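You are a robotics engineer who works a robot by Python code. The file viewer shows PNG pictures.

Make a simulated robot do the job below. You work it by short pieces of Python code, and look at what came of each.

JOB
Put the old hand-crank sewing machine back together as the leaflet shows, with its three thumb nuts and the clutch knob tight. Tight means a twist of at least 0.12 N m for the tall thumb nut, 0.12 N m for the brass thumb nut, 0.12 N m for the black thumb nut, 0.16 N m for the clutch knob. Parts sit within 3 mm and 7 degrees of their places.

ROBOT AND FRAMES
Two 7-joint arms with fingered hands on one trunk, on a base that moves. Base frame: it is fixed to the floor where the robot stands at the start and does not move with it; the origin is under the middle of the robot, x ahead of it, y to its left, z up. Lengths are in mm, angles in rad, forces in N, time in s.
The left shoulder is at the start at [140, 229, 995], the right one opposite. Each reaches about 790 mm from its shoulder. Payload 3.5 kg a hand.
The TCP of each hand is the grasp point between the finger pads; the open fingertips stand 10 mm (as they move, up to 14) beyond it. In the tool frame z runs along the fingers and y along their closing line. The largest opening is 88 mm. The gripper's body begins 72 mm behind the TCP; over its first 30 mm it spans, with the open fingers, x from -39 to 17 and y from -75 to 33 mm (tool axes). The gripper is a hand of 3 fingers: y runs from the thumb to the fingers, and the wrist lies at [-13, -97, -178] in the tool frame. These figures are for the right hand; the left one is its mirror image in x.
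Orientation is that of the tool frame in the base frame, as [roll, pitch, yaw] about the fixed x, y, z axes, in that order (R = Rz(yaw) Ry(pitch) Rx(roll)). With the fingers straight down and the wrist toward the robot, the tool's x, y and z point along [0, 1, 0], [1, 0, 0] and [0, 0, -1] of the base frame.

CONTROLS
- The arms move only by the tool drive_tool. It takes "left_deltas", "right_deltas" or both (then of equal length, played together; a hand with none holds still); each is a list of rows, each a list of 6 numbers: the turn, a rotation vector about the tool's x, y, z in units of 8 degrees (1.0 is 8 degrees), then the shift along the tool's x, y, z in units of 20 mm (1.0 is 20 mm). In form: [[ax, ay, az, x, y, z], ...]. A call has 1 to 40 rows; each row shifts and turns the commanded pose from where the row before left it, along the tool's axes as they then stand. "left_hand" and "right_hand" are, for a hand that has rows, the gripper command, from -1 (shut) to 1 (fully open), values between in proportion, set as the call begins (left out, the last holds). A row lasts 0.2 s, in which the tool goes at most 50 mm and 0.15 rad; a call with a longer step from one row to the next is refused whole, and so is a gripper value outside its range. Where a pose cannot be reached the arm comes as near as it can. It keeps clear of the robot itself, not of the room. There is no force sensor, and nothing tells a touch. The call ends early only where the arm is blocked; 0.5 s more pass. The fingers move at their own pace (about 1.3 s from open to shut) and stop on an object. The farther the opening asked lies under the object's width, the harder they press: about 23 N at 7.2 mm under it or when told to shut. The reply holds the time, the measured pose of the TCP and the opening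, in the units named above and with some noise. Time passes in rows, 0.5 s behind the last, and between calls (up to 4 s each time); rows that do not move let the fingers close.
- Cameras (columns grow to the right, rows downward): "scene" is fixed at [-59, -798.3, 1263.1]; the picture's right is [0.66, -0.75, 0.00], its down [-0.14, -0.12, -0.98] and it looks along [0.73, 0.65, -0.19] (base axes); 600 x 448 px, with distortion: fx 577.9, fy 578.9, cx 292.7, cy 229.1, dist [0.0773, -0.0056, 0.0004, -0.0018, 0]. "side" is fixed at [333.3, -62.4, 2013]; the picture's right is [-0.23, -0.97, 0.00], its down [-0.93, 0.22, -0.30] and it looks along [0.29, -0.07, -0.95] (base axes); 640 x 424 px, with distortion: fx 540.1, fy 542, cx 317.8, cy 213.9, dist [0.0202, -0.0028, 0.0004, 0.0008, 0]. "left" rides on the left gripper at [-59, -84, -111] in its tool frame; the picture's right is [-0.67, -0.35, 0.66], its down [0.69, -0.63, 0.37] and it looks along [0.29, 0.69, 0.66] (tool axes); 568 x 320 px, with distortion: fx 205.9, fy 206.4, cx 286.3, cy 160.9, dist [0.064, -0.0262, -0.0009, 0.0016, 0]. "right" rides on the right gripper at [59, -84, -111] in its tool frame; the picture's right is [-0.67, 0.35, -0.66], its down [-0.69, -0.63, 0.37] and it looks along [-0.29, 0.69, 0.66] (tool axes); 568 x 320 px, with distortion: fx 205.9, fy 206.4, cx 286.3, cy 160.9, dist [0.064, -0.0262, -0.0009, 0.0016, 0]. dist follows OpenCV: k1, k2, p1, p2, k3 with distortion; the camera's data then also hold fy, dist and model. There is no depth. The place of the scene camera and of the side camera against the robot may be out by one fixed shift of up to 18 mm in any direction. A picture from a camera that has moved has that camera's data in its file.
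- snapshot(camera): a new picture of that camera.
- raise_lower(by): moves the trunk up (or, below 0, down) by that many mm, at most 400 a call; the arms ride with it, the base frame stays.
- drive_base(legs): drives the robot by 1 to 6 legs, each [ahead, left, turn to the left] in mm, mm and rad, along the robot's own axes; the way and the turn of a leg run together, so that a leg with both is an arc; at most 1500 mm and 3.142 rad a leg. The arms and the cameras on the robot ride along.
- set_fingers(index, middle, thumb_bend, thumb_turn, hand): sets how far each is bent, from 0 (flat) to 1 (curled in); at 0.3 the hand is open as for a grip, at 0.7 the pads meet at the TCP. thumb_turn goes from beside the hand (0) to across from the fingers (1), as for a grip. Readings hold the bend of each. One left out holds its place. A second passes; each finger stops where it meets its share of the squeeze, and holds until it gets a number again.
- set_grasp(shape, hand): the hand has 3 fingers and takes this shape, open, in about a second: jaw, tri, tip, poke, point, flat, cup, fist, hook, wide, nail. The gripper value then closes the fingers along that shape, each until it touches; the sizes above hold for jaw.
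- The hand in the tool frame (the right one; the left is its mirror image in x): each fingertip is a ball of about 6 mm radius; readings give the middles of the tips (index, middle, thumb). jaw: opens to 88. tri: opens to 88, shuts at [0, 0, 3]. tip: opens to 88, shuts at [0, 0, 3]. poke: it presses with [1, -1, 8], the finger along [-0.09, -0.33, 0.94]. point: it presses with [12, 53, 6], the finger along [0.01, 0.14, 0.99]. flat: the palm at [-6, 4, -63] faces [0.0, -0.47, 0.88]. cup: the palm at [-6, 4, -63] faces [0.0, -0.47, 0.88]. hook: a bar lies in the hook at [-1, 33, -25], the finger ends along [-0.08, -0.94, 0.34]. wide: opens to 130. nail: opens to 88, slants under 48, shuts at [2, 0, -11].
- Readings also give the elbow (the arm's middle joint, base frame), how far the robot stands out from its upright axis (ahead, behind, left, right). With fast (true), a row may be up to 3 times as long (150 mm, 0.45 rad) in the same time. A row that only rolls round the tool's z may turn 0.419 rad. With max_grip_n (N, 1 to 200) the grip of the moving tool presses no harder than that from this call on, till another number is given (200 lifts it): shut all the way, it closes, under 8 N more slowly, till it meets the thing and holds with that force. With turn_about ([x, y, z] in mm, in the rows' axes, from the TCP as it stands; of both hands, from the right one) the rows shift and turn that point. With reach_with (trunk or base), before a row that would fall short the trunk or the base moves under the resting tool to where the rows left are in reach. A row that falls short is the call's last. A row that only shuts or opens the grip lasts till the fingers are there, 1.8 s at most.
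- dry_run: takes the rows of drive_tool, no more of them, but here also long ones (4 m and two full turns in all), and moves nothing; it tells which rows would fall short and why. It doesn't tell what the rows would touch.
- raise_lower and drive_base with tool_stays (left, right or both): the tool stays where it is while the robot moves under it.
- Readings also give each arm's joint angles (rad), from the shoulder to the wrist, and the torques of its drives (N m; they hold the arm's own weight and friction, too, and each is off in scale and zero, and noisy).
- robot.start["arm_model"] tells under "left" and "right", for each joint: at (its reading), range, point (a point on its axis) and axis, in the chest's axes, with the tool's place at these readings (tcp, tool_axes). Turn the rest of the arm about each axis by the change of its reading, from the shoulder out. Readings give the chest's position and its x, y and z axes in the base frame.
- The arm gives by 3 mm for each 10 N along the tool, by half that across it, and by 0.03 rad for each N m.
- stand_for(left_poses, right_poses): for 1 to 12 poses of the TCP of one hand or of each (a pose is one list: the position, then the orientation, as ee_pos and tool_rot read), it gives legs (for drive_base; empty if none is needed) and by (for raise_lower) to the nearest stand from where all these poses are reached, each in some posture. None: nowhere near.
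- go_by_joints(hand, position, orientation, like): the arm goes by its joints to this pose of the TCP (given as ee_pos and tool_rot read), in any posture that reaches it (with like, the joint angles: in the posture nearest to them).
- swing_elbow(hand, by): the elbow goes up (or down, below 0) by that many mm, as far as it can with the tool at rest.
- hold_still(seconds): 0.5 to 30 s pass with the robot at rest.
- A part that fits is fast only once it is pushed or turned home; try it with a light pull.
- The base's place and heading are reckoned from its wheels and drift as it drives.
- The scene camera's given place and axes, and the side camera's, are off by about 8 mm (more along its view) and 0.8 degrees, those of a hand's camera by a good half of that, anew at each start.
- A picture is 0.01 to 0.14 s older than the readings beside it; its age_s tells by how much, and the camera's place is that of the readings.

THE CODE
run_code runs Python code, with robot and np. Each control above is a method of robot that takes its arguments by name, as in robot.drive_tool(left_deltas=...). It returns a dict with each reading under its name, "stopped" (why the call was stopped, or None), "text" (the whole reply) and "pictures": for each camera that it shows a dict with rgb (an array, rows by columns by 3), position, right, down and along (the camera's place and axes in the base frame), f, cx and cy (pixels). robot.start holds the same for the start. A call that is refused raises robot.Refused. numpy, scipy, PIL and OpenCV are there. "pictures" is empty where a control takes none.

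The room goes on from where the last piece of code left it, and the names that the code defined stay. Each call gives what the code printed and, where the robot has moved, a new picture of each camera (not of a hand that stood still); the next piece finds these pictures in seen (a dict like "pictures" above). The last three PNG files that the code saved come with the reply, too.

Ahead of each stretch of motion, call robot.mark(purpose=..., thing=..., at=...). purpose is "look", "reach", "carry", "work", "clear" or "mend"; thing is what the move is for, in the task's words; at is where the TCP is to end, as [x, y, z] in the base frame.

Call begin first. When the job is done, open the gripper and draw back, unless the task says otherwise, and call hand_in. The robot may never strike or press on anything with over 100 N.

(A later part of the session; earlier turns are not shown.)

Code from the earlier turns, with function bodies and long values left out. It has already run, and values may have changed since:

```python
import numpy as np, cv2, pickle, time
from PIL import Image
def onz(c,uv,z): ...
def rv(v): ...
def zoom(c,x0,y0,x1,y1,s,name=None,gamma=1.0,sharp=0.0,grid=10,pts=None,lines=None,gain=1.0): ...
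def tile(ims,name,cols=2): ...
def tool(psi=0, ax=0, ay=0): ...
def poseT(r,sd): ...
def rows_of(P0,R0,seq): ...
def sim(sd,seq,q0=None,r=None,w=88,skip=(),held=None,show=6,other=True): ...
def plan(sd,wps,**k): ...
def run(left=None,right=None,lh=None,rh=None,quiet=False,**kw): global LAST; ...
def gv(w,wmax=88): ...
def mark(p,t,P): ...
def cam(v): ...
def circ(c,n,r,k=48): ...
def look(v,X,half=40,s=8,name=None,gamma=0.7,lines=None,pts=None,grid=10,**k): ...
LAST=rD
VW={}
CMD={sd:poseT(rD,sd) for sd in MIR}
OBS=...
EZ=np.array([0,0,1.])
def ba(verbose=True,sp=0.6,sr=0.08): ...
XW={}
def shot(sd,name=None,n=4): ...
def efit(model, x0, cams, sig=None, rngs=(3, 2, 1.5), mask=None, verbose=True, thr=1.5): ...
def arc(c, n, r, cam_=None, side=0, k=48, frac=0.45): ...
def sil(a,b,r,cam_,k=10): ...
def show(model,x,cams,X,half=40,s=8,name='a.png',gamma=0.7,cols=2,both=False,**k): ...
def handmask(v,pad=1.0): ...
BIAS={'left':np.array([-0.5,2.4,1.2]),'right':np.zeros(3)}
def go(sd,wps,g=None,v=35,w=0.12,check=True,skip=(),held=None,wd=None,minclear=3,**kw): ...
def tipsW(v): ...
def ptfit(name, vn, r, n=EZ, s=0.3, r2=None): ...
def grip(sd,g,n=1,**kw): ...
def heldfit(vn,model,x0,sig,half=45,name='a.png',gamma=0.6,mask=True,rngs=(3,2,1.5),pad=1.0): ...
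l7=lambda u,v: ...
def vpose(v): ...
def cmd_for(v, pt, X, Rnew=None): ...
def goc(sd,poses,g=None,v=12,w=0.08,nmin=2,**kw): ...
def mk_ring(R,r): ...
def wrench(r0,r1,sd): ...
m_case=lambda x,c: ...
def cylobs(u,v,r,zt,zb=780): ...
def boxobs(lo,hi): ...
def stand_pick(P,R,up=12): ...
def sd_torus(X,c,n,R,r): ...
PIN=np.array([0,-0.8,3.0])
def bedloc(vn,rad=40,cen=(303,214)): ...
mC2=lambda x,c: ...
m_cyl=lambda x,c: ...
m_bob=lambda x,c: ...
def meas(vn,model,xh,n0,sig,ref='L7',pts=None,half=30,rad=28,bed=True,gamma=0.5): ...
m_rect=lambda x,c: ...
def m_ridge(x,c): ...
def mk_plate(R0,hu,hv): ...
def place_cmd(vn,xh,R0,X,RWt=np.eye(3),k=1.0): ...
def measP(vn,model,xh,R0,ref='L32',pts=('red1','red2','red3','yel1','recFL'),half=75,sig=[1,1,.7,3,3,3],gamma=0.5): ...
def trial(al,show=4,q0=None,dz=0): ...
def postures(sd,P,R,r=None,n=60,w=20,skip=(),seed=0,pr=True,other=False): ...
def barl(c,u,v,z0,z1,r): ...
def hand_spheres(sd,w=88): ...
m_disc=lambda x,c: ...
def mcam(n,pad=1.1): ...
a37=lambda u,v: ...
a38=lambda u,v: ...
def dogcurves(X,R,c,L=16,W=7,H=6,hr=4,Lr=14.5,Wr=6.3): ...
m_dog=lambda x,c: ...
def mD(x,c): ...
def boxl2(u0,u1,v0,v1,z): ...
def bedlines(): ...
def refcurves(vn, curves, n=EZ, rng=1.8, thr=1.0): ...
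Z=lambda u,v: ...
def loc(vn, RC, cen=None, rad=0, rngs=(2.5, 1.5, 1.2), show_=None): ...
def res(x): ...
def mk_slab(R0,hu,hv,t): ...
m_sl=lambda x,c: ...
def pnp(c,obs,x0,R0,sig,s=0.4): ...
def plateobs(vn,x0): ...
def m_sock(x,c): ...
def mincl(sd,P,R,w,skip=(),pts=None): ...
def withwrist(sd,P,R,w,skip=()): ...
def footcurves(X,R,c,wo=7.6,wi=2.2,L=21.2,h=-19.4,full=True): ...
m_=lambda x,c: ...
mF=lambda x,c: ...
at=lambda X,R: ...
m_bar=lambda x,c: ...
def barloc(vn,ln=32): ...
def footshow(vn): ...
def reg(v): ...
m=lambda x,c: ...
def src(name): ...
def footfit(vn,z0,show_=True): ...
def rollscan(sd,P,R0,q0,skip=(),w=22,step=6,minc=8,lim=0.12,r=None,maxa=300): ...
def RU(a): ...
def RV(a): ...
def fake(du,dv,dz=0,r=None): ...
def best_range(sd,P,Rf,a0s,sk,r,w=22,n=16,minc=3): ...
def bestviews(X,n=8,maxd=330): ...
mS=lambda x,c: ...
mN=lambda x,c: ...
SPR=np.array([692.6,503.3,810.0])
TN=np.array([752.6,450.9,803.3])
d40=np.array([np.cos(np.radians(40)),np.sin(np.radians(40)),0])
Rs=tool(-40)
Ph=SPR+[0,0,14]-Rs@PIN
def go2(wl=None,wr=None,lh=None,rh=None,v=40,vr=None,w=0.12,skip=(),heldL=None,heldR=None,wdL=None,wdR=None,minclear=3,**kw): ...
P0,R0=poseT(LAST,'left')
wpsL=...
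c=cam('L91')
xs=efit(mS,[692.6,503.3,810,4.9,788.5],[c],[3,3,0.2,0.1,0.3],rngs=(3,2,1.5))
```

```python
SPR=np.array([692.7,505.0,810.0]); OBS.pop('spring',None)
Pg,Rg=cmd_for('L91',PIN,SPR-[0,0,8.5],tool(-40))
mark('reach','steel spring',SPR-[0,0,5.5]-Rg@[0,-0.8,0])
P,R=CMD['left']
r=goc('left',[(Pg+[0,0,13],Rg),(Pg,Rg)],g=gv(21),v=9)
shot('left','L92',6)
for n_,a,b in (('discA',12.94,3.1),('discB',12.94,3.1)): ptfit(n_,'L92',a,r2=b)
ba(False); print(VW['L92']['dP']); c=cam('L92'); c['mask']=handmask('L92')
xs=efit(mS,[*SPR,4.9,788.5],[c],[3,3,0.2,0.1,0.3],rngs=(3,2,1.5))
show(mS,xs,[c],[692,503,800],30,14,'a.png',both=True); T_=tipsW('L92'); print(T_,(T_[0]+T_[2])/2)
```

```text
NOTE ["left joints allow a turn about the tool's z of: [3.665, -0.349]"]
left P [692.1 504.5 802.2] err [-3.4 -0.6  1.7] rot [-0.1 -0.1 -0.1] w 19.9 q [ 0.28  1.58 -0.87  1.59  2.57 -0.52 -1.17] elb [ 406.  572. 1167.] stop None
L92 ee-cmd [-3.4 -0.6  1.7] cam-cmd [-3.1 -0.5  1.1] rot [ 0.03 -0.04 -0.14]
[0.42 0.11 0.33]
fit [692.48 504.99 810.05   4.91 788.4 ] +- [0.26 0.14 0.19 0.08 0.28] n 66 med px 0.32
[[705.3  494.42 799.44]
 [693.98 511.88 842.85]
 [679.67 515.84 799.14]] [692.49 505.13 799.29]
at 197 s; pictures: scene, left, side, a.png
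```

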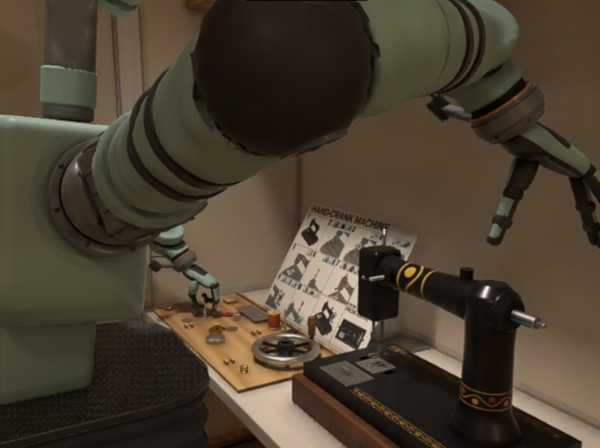

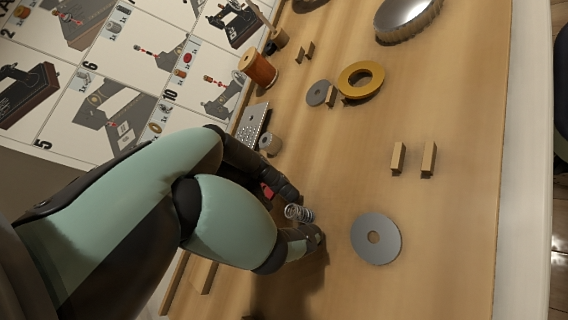

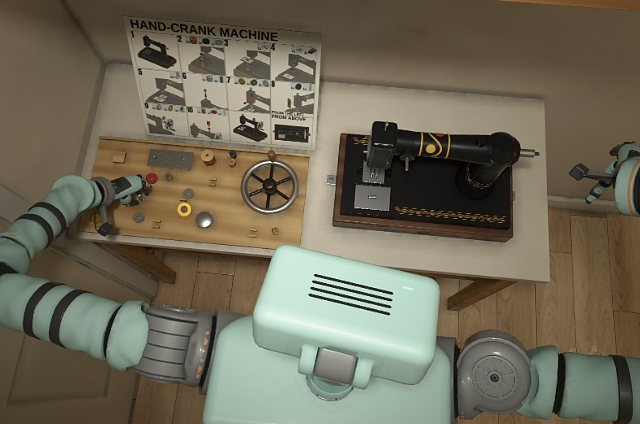

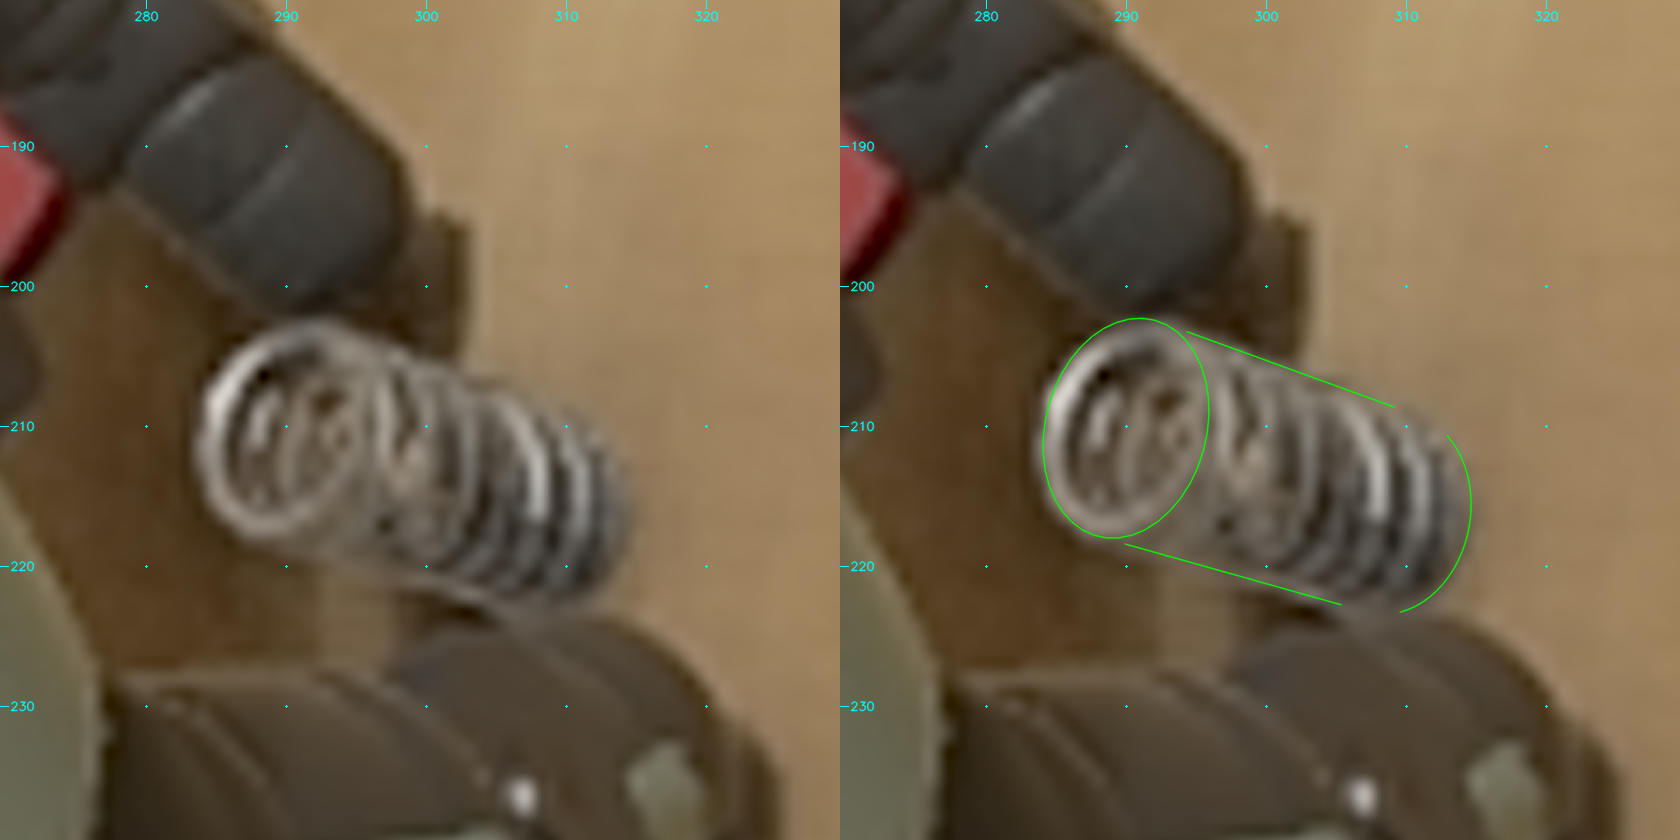

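```python
r=grip('left',-1,1,max_grip_n=5)
shot('left','L93',6)
def cylm(R_,L,rin=None,endarc=True):
    # held cylinder in the tool frame: x[:3] near-end centre, x[3:5] tilt (deg); axis along +z
    def m(x,c):
        n=rv(np.radians([x[3],x[4],0]))@EZ; a=np.array(x[:3]); b=a+n*L
        o=[circ(a+0.3*n,n,R_,40)]+sil(a,b,R_,c,14)
        if endarc: o.append(arc(b-0.3*n,n,R_,c,1,frac=0.35))
        if rin: o.append(circ(a,n,rin,24))
        return o
    return m
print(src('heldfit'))
P,R=vpose('L92'); x0=np.r_[R.T@(SPR-P),0,0]; print(x0)
mSh=cylm(4.9,21.6); xh=heldfit('L93',mSh,x0,[1,1,0.5,5,5],half=30)
```

```text
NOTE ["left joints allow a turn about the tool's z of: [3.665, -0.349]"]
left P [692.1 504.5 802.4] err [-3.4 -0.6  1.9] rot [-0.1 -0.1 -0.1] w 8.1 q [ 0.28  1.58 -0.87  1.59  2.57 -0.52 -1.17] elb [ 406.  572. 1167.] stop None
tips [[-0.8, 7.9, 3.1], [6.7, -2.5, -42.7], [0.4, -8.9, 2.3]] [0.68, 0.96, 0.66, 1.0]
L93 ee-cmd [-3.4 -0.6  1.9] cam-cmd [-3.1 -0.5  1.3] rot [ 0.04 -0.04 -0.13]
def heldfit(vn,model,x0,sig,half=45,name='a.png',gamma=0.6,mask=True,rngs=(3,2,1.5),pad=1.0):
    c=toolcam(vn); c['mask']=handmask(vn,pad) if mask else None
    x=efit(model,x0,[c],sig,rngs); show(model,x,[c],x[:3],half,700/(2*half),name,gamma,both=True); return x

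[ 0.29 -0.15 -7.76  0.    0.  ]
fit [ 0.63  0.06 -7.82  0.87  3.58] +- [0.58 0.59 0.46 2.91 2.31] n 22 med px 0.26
at 199 s; pictures: scene, left, side, a.png
```

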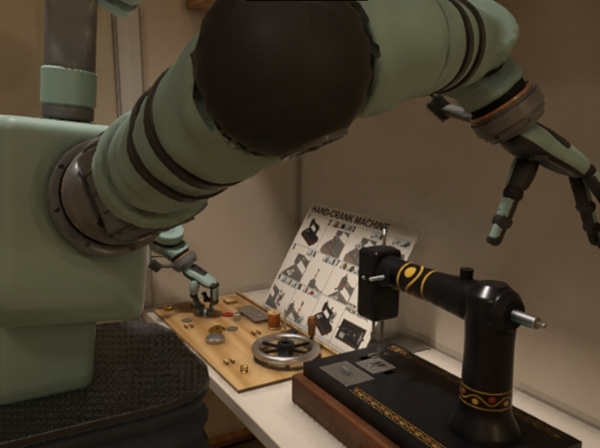

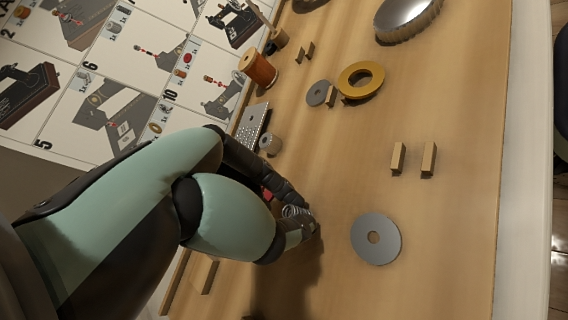

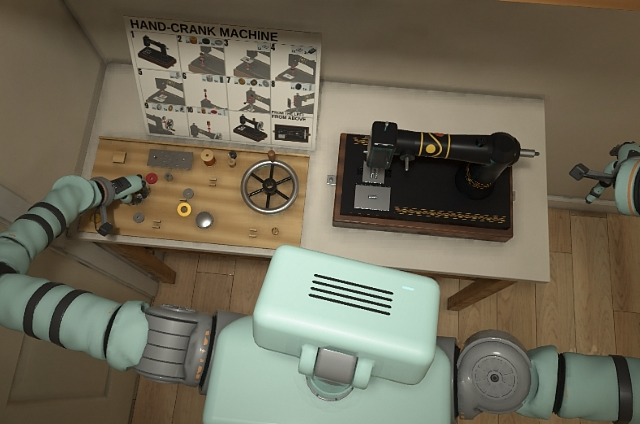

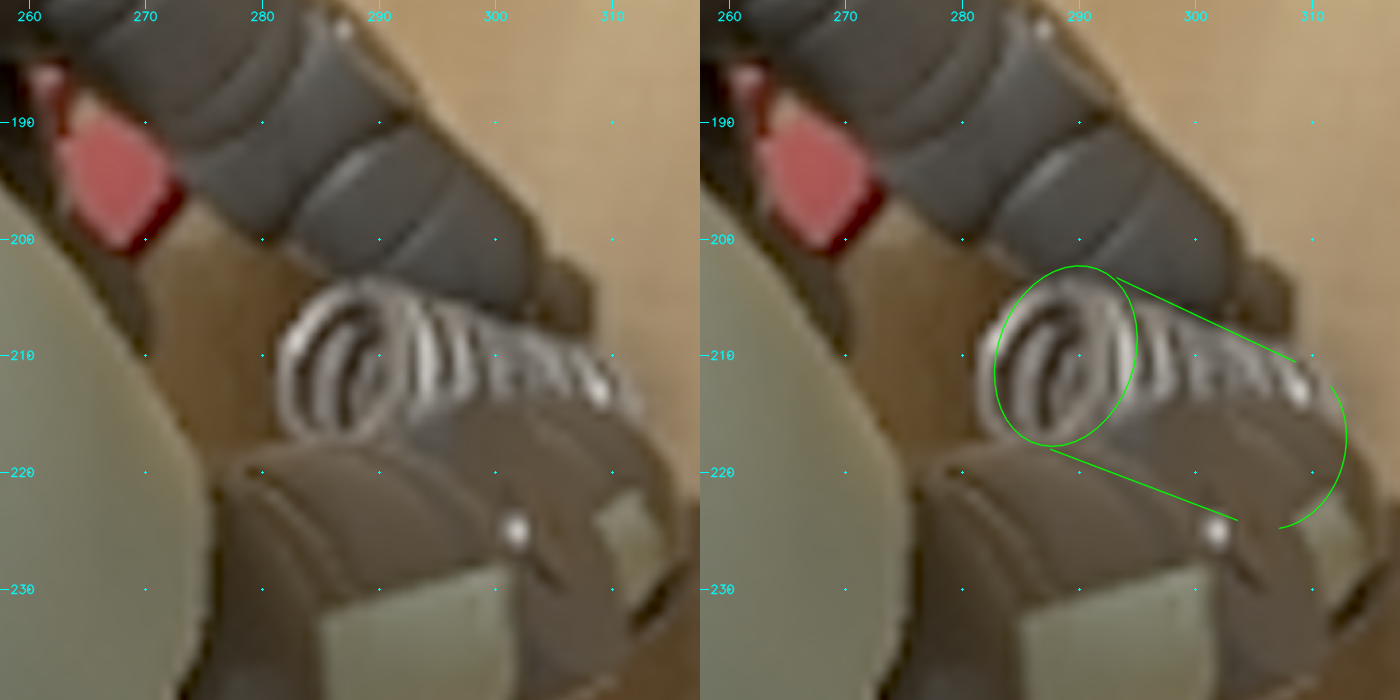

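```python
TS=np.array([794.5,-35.3,1088.0])
P0,R0=poseT(LAST,'left')
held=np.array([[0,0,-3,5],[0,0,4,5],[0,0,10,5.]])
Pt=TS+[0,0,14+12]
wps=[(P0+[0,0,25],R0),(P0+[8,-40,130],R0),(np.array([760,220,1080.]),R0),(Pt+[-8,50,22],R0),(Pt,R0)]
mark('carry','steel spring',Pt)
r=go('left',wps,v=42,held=held,wd=8)
shot('left','L94',8); shot('scene','C11',8); shot('side','S4',8)
look('L94',TS+[0,0,5],40,12,'a.png',pts={'t':TS},gamma=0.6);
```

```text
left 18 rows ikerr 0.2 q [ 1.65  0.58 -1.04  1.66  1.68 -1.57  1.22] elbow [ 665.  309. 1224.] | held/topstud 10@17, upper/chest 12@16, tips/topstud 17@17, fore/handle 23@0
NOTE ["left joints allow a turn about the tool's z of: [1.92, -1.745]"]
left P [ 793.9  -35.6 1114.3] err [-2.1  0.   2.6] rot [-0.1 -0.2 -0.1] w 0.0 q [ 1.66  0.6  -1.05  1.69  1.68 -1.57  1.24] elb [ 664.  312. 1226.] stop None
L94 ee-cmd [-2.1  0.   2.6] cam-cmd [-1.7 -0.2  2.3] rot [-0.07 -0.19 -0.06]
at 204 s; pictures: scene, left, side, a.png
```

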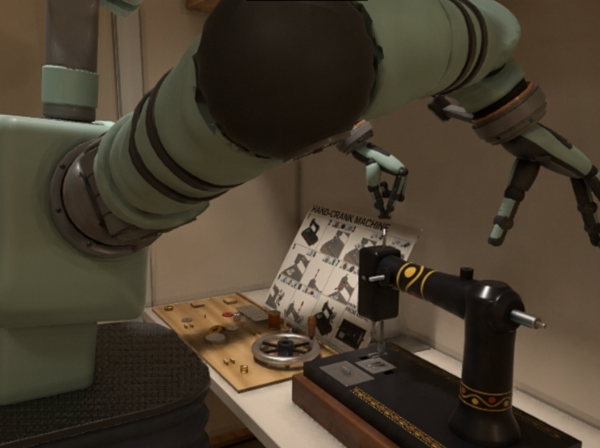

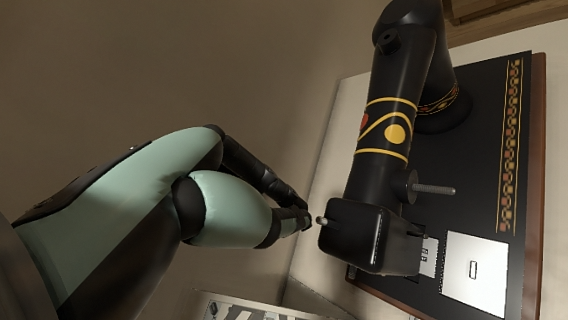

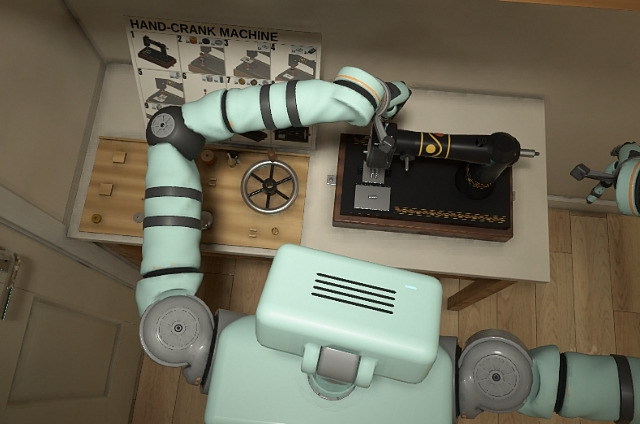

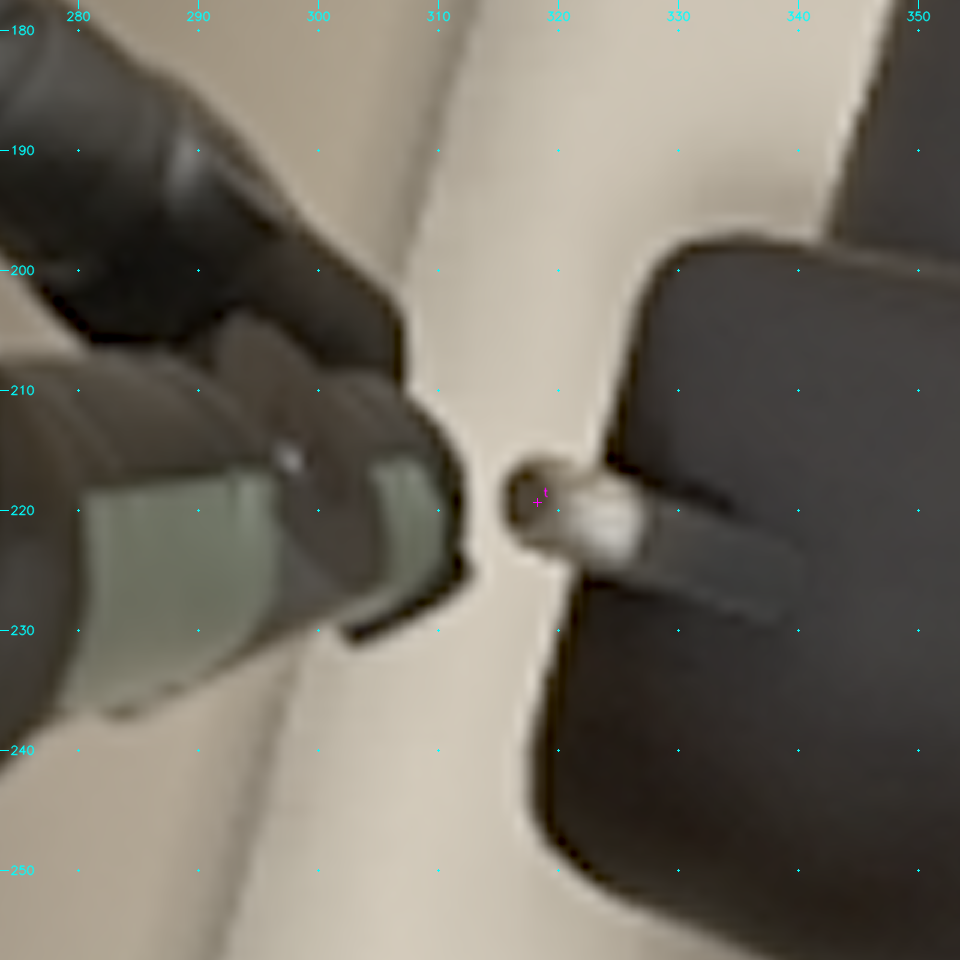

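```python
print(LAST['left_fingertips'],LAST['left_bend'])
Image.fromarray(np.vstack([zoom(cam('C10'),140,280,340,400,7,gamma=0.7),zoom(cam('C11'),140,280,340,400,7,gamma=0.7)])).save('a.png')
Image.fromarray(np.vstack([zoom(cam('S3'),60,120,330,260,6,gamma=0.8),zoom(cam('S4'),60,120,330,260,6,gamma=0.8)])).save('b.png')
```

```text
[[-0.2, 3.5, 3.4], [7.0, -3.1, -41.0], [1.4, -5.0, 3.1]] [0.69, 0.94, 0.7, 1.0]
at 204 s; pictures: a.png, b.png
```

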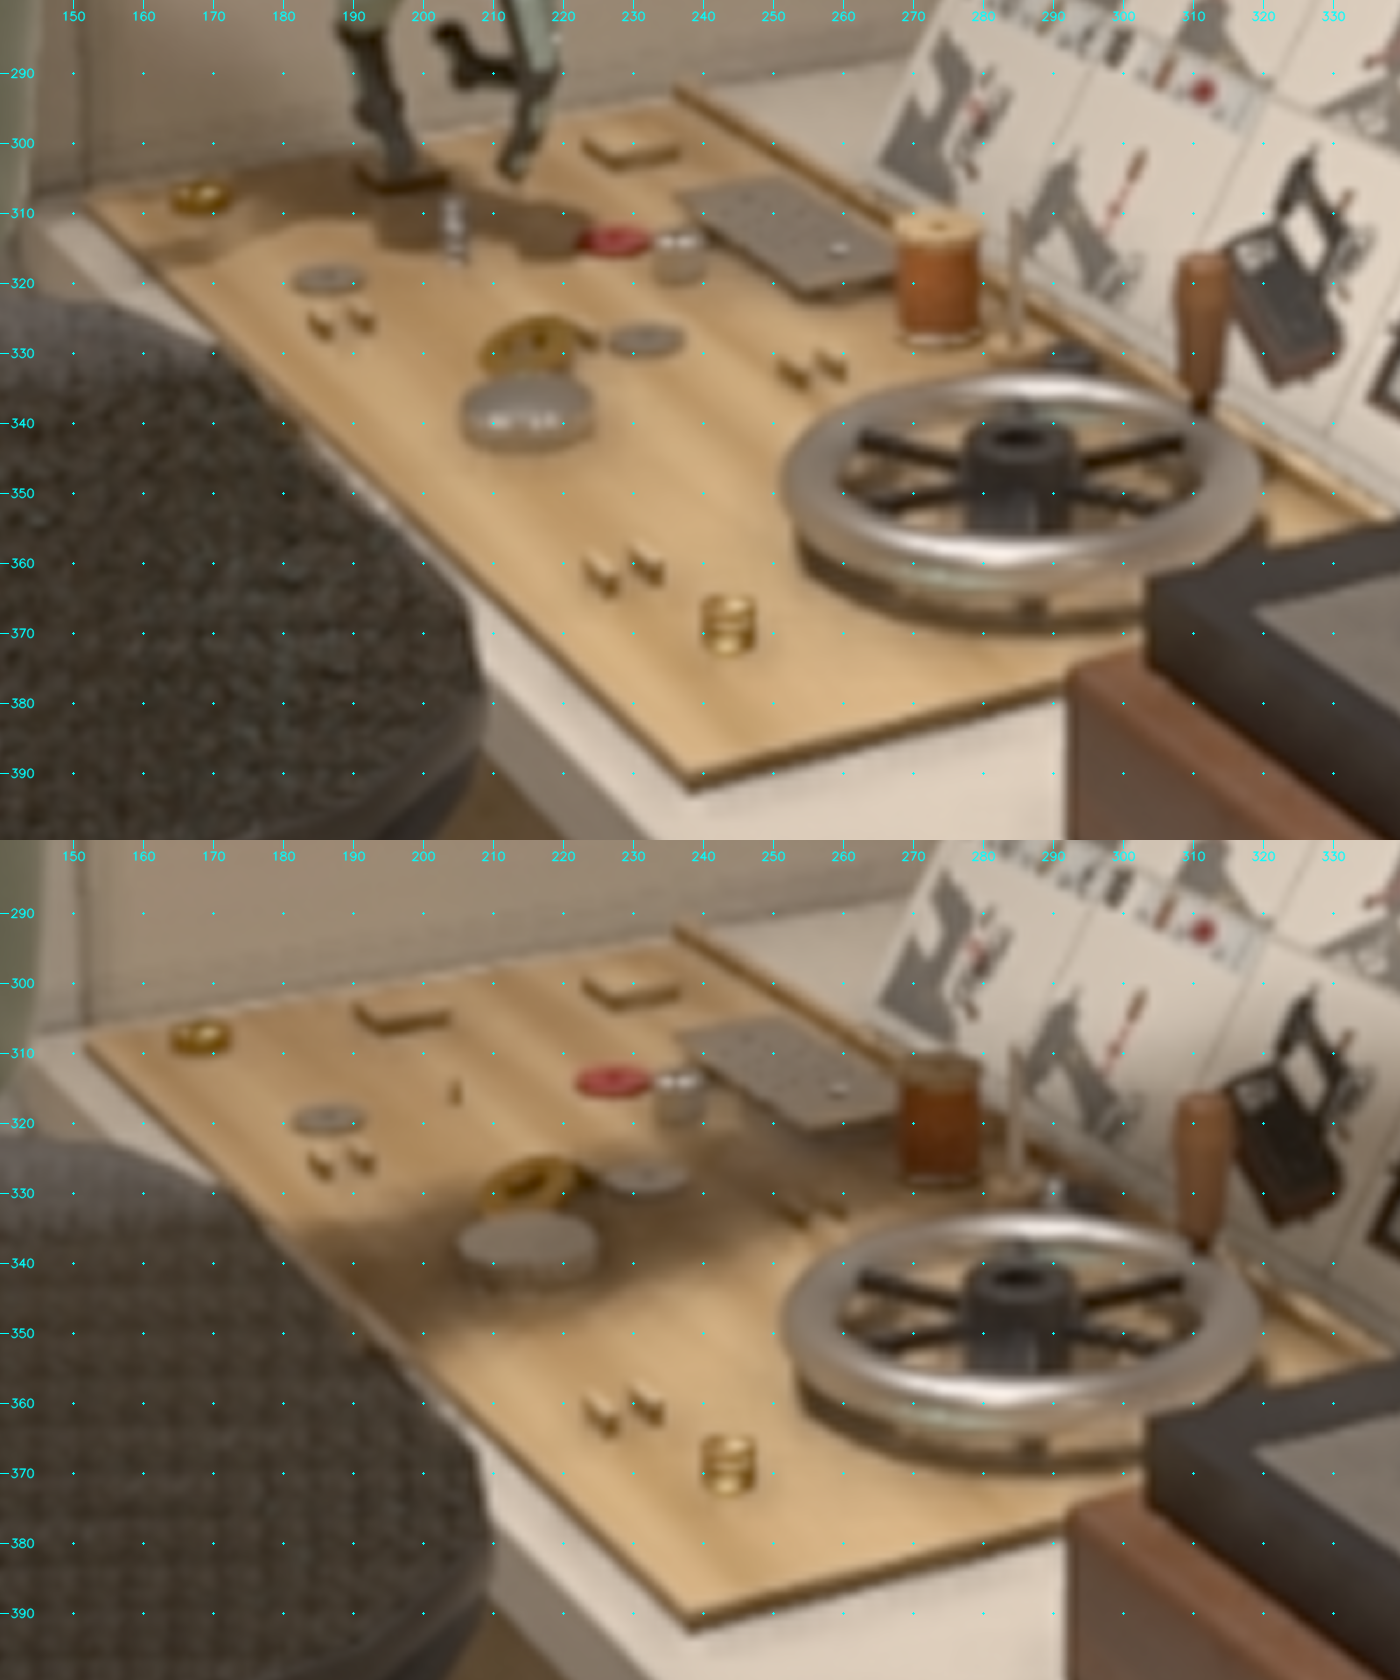

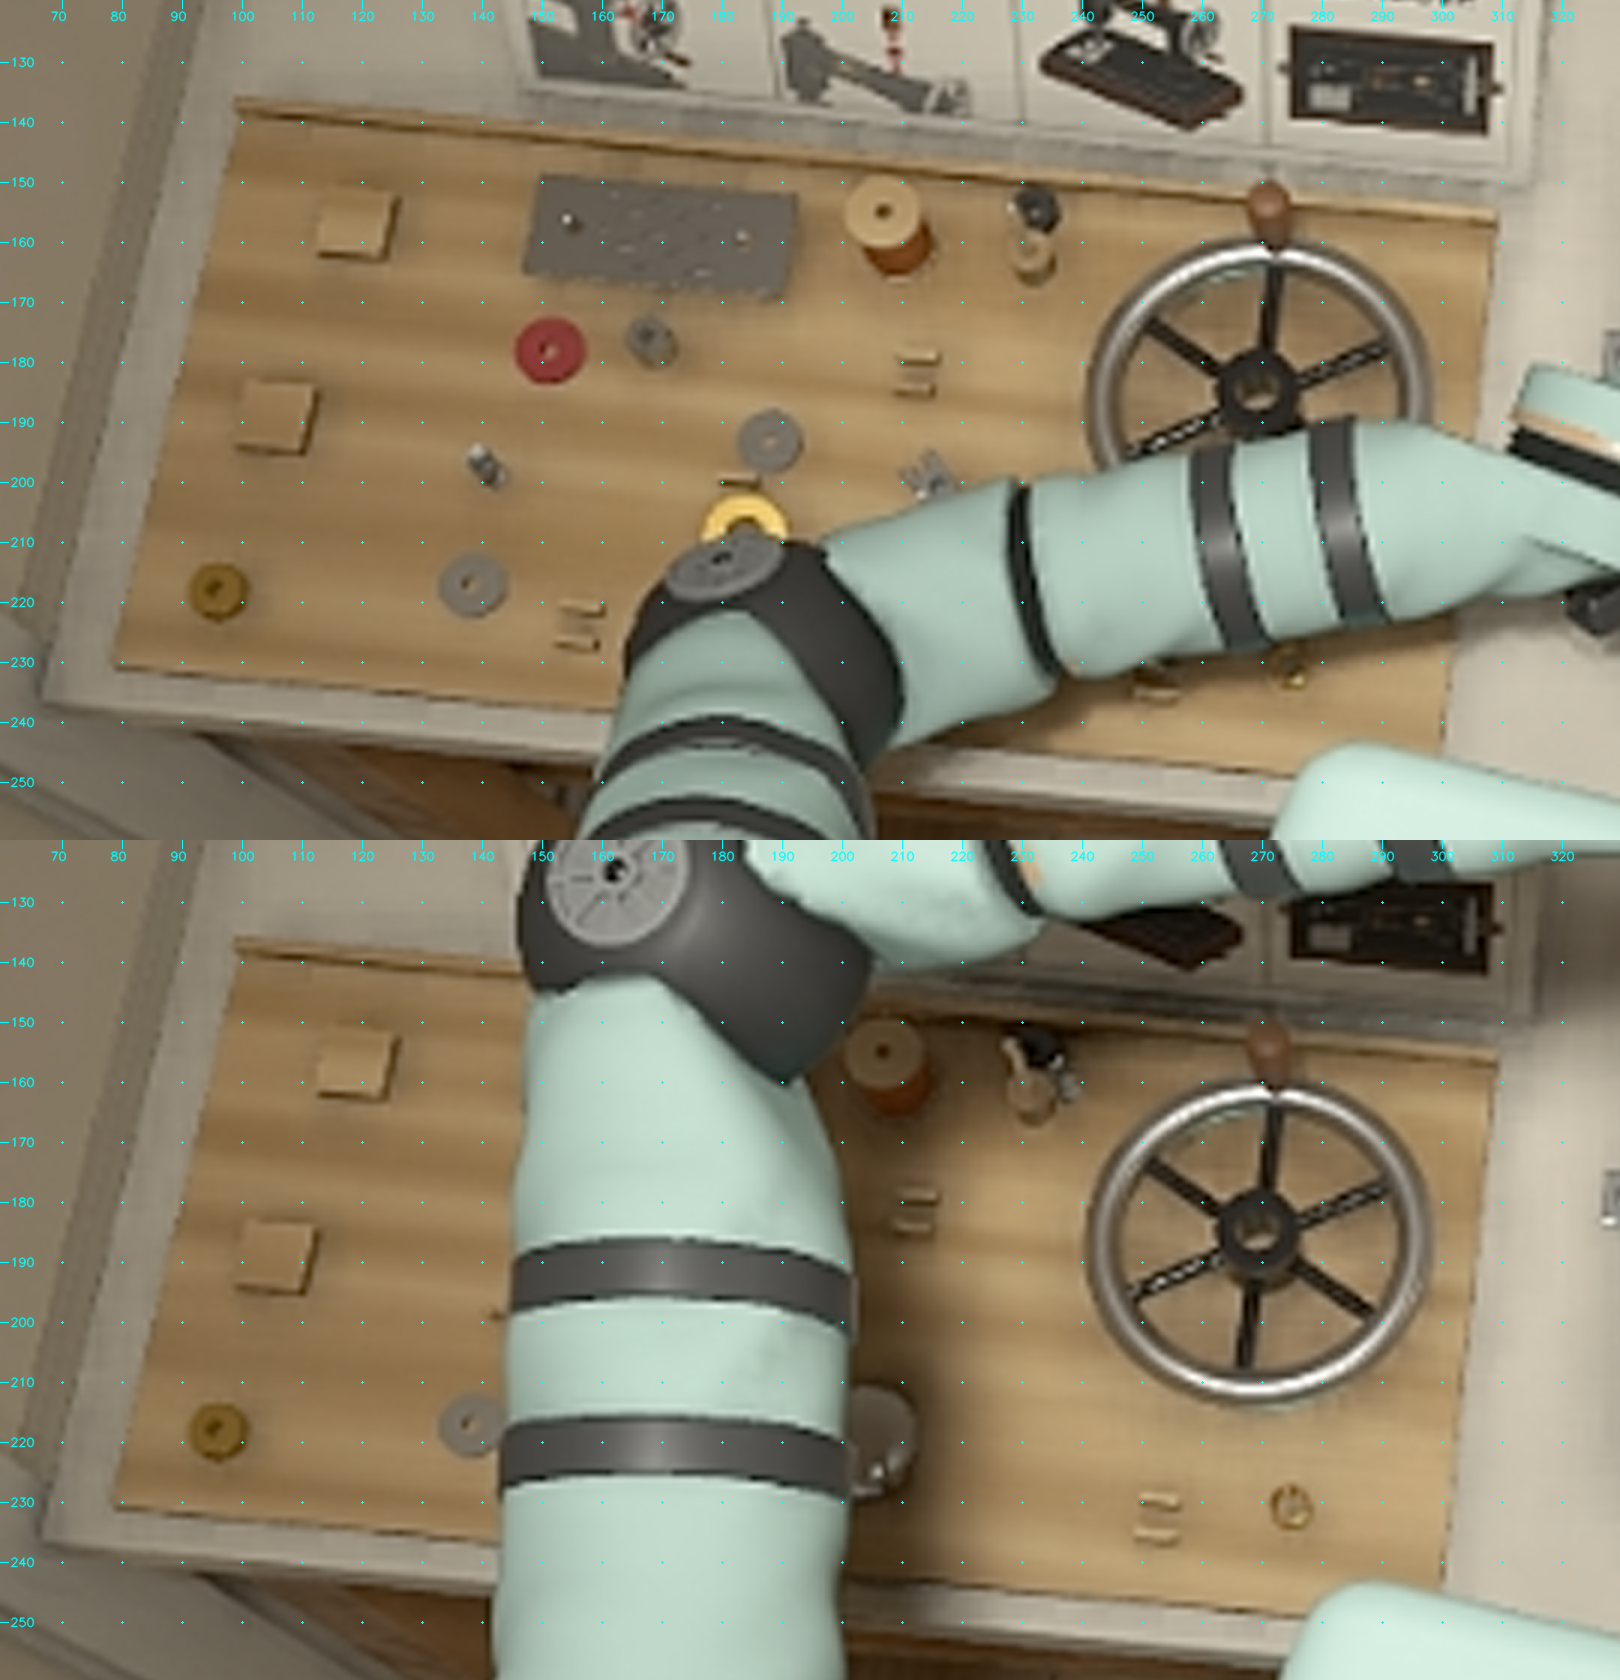

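```python
shot('side','S4',24); shot('scene','C11',24)
X=[812,298,793]
tile([look('S3',X,16,20,gamma=0.7,sharp=0.8),look('S4',X,16,20,gamma=0.55,sharp=0.8),look('C10',X,16,20,gamma=0.7,sharp=0.8),look('C11',X,16,20,gamma=0.55,sharp=0.8)],'a.png',2)
print(onz(cam('S4'),[236,156.5],793),onz(cam('S4'),[238,162],793),onz(cam('S4'),[232,154],795),onz(cam('S4'),[231.5,161.5],797))
print(bestviews([812,300,793],12,400))
tile([look(k,[812,300,800],36,6.5) for _,k,_,_ in bestviews([812,300,793],12,400)],'b.png',4)
```

```text
[820.38 296.87 793.  ] [806.55 290.09 793.  ] [825.16 307.06 795.  ] [804.77 305.16 797.  ]
[(190, 'L16', 13, 30), (280, 'L3', -28, 40), (301, 'L5', -30, 18), (304, 'L4', -29, 20), (311, 'L6', -30, 24), (317, 'L92', -44, 22), (317, 'L93', -44, 22), (326, 'L91', -44, 26)]
at 206 s; pictures: a.png, b.png
```

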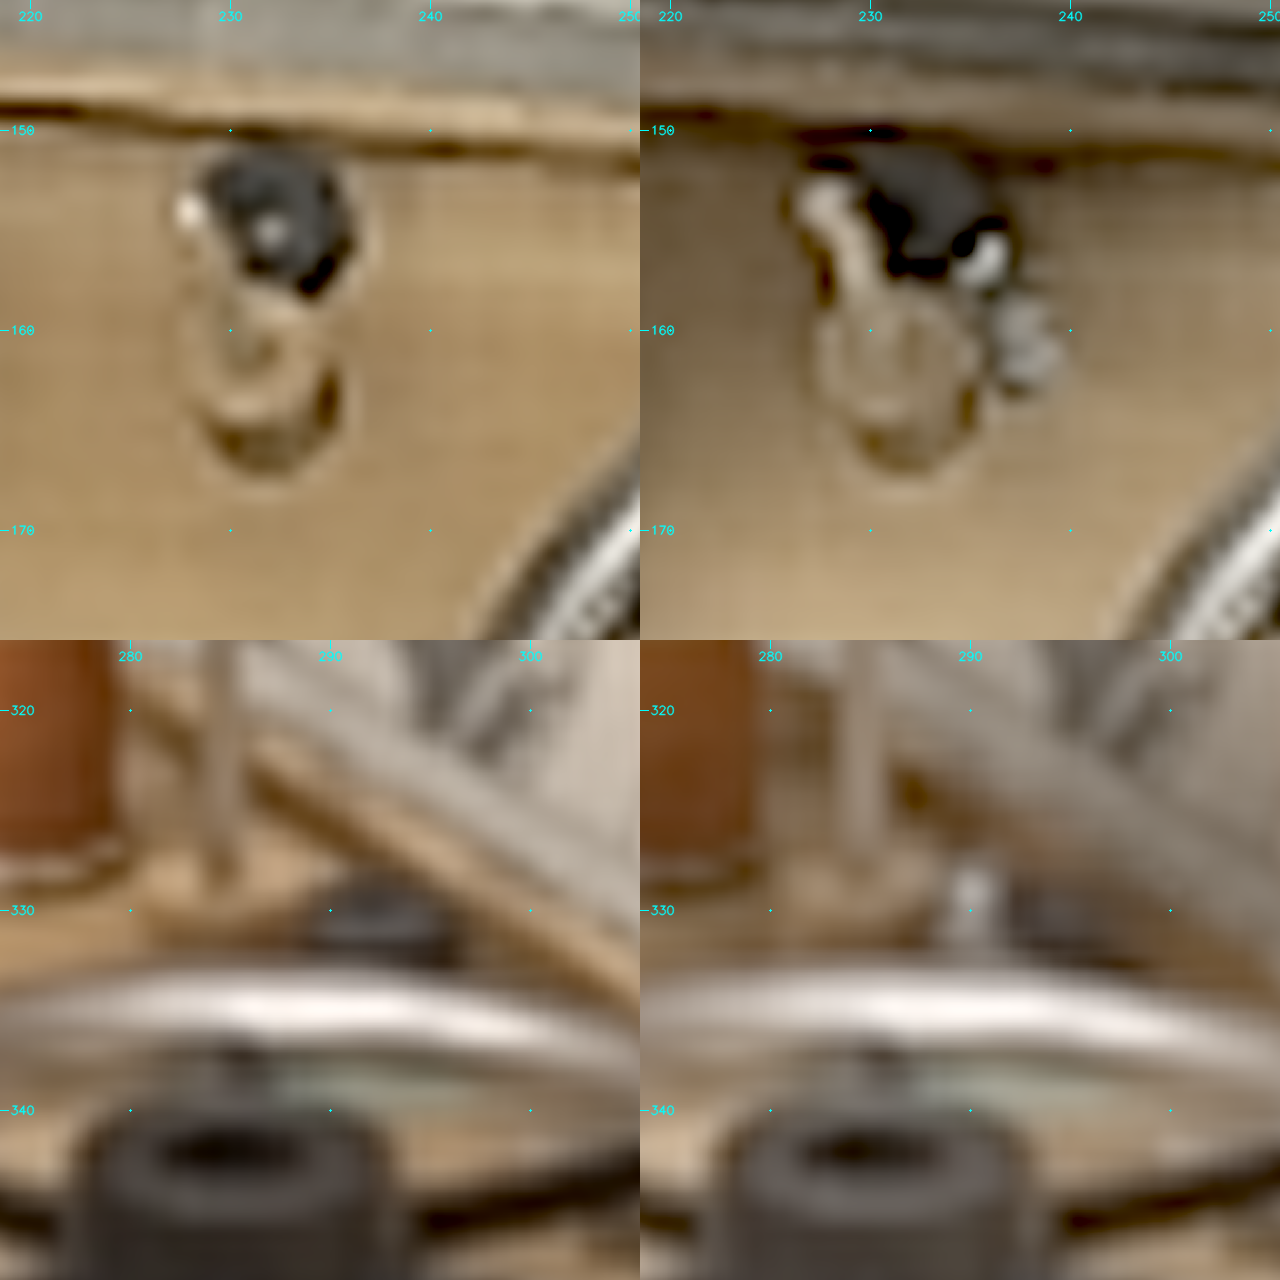

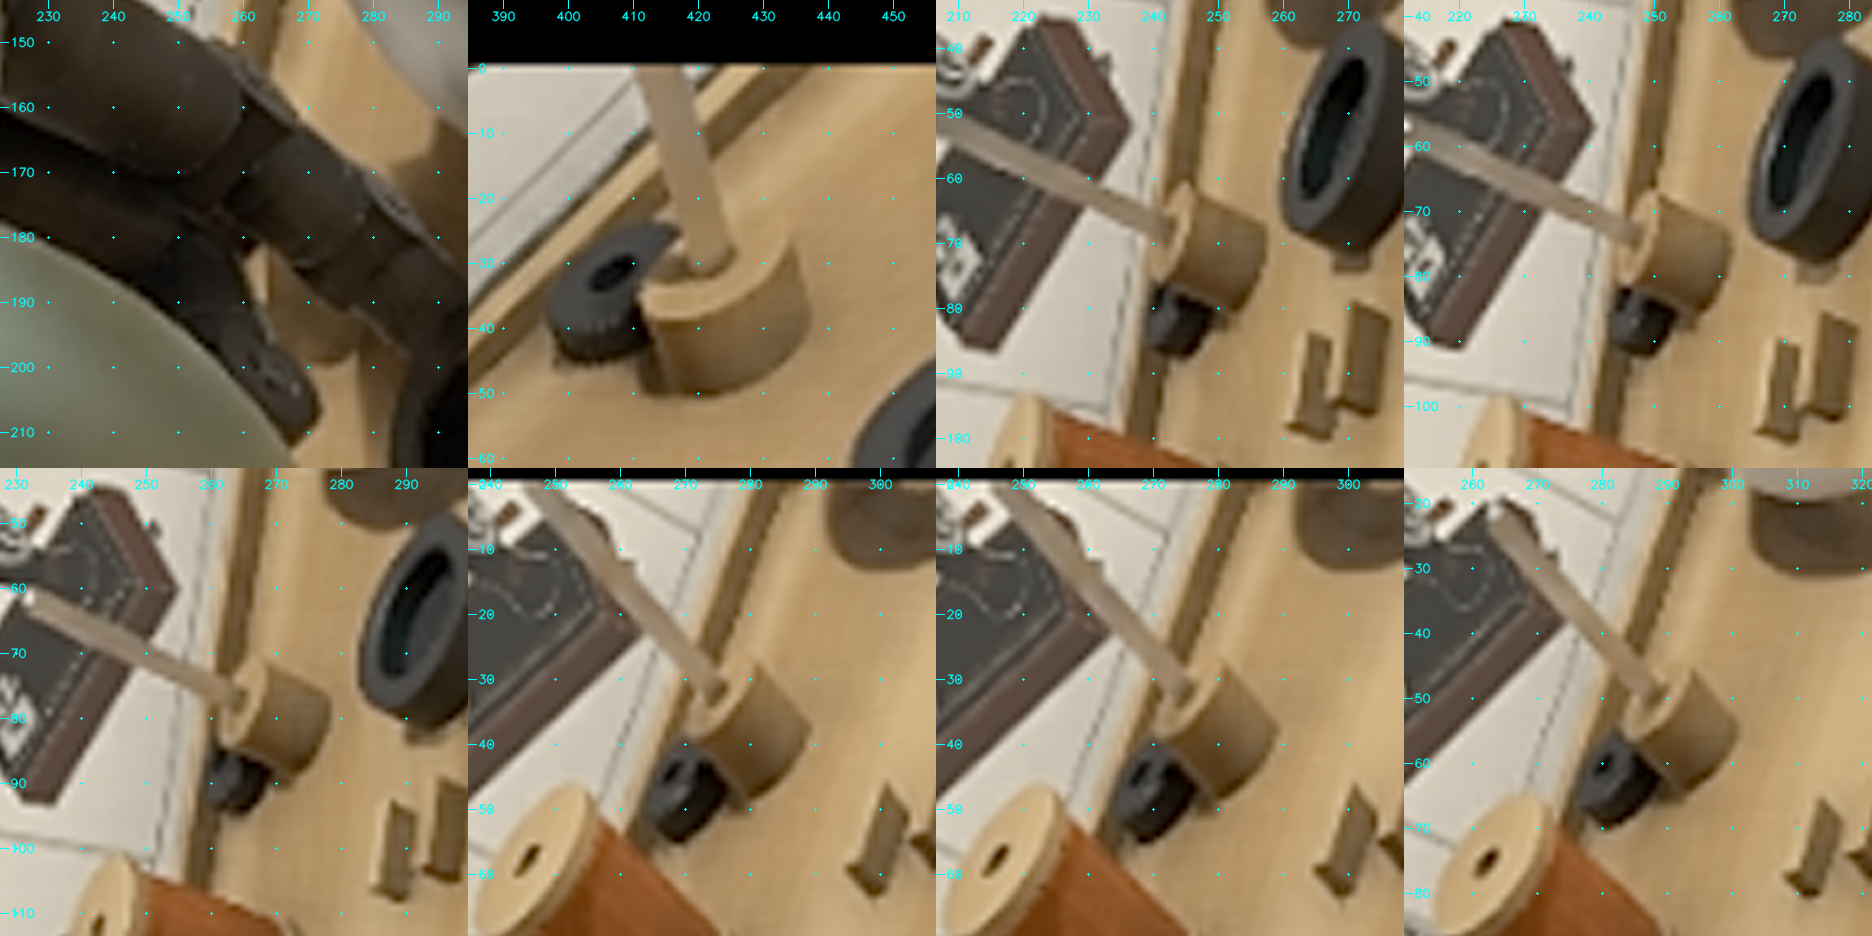

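```python
P0,R0=poseT(LAST,'left'); Ph=np.array([812,284,866.]); Rh=tool(12)
wps=[(P0+[0,60,6],R0),(np.array([805,190,1020.]),tool(-15)),(Ph+[0,-8,40],tool(8)),(Ph,Rh)]
mark('mend','steel spring, dropped on the parts board',Ph)
r=go('left',wps,g=gv(34),v=42,wd=34,max_grip_n=200)
shot('left','L95',12)
look('L95',[812,295,795],36,20,'a.png',gamma=0.6,sharp=0.5);
```

```text
left 12 rows ikerr 0.0 q [ 0.93  1.14 -1.13  1.94  0.99 -1.42  1.84] elbow [ 547.  499. 1114.] | upper/chest 9@0, tips/pin 24@11, tips/topstud 26@0, fingers/pin 28@11
NOTE ["left joints allow a turn about the tool's z of: [0.873, -0.873]"]
left P [811.  283.5 870.3] err [-2.5 -0.2  6.6] rot [-0.2 -0.1  0.1] w 33.0 q [ 0.92  1.14 -1.11  1.96  1.   -1.44  1.85] elb [ 543.  503. 1113.] stop None
L95 ee-cmd [-2.5 -0.2  6.6] cam-cmd [-2.6  0.1  5.4] rot [-0.19 -0.04  0.14]
at 209 s; pictures: scene, left, side, a.png
```

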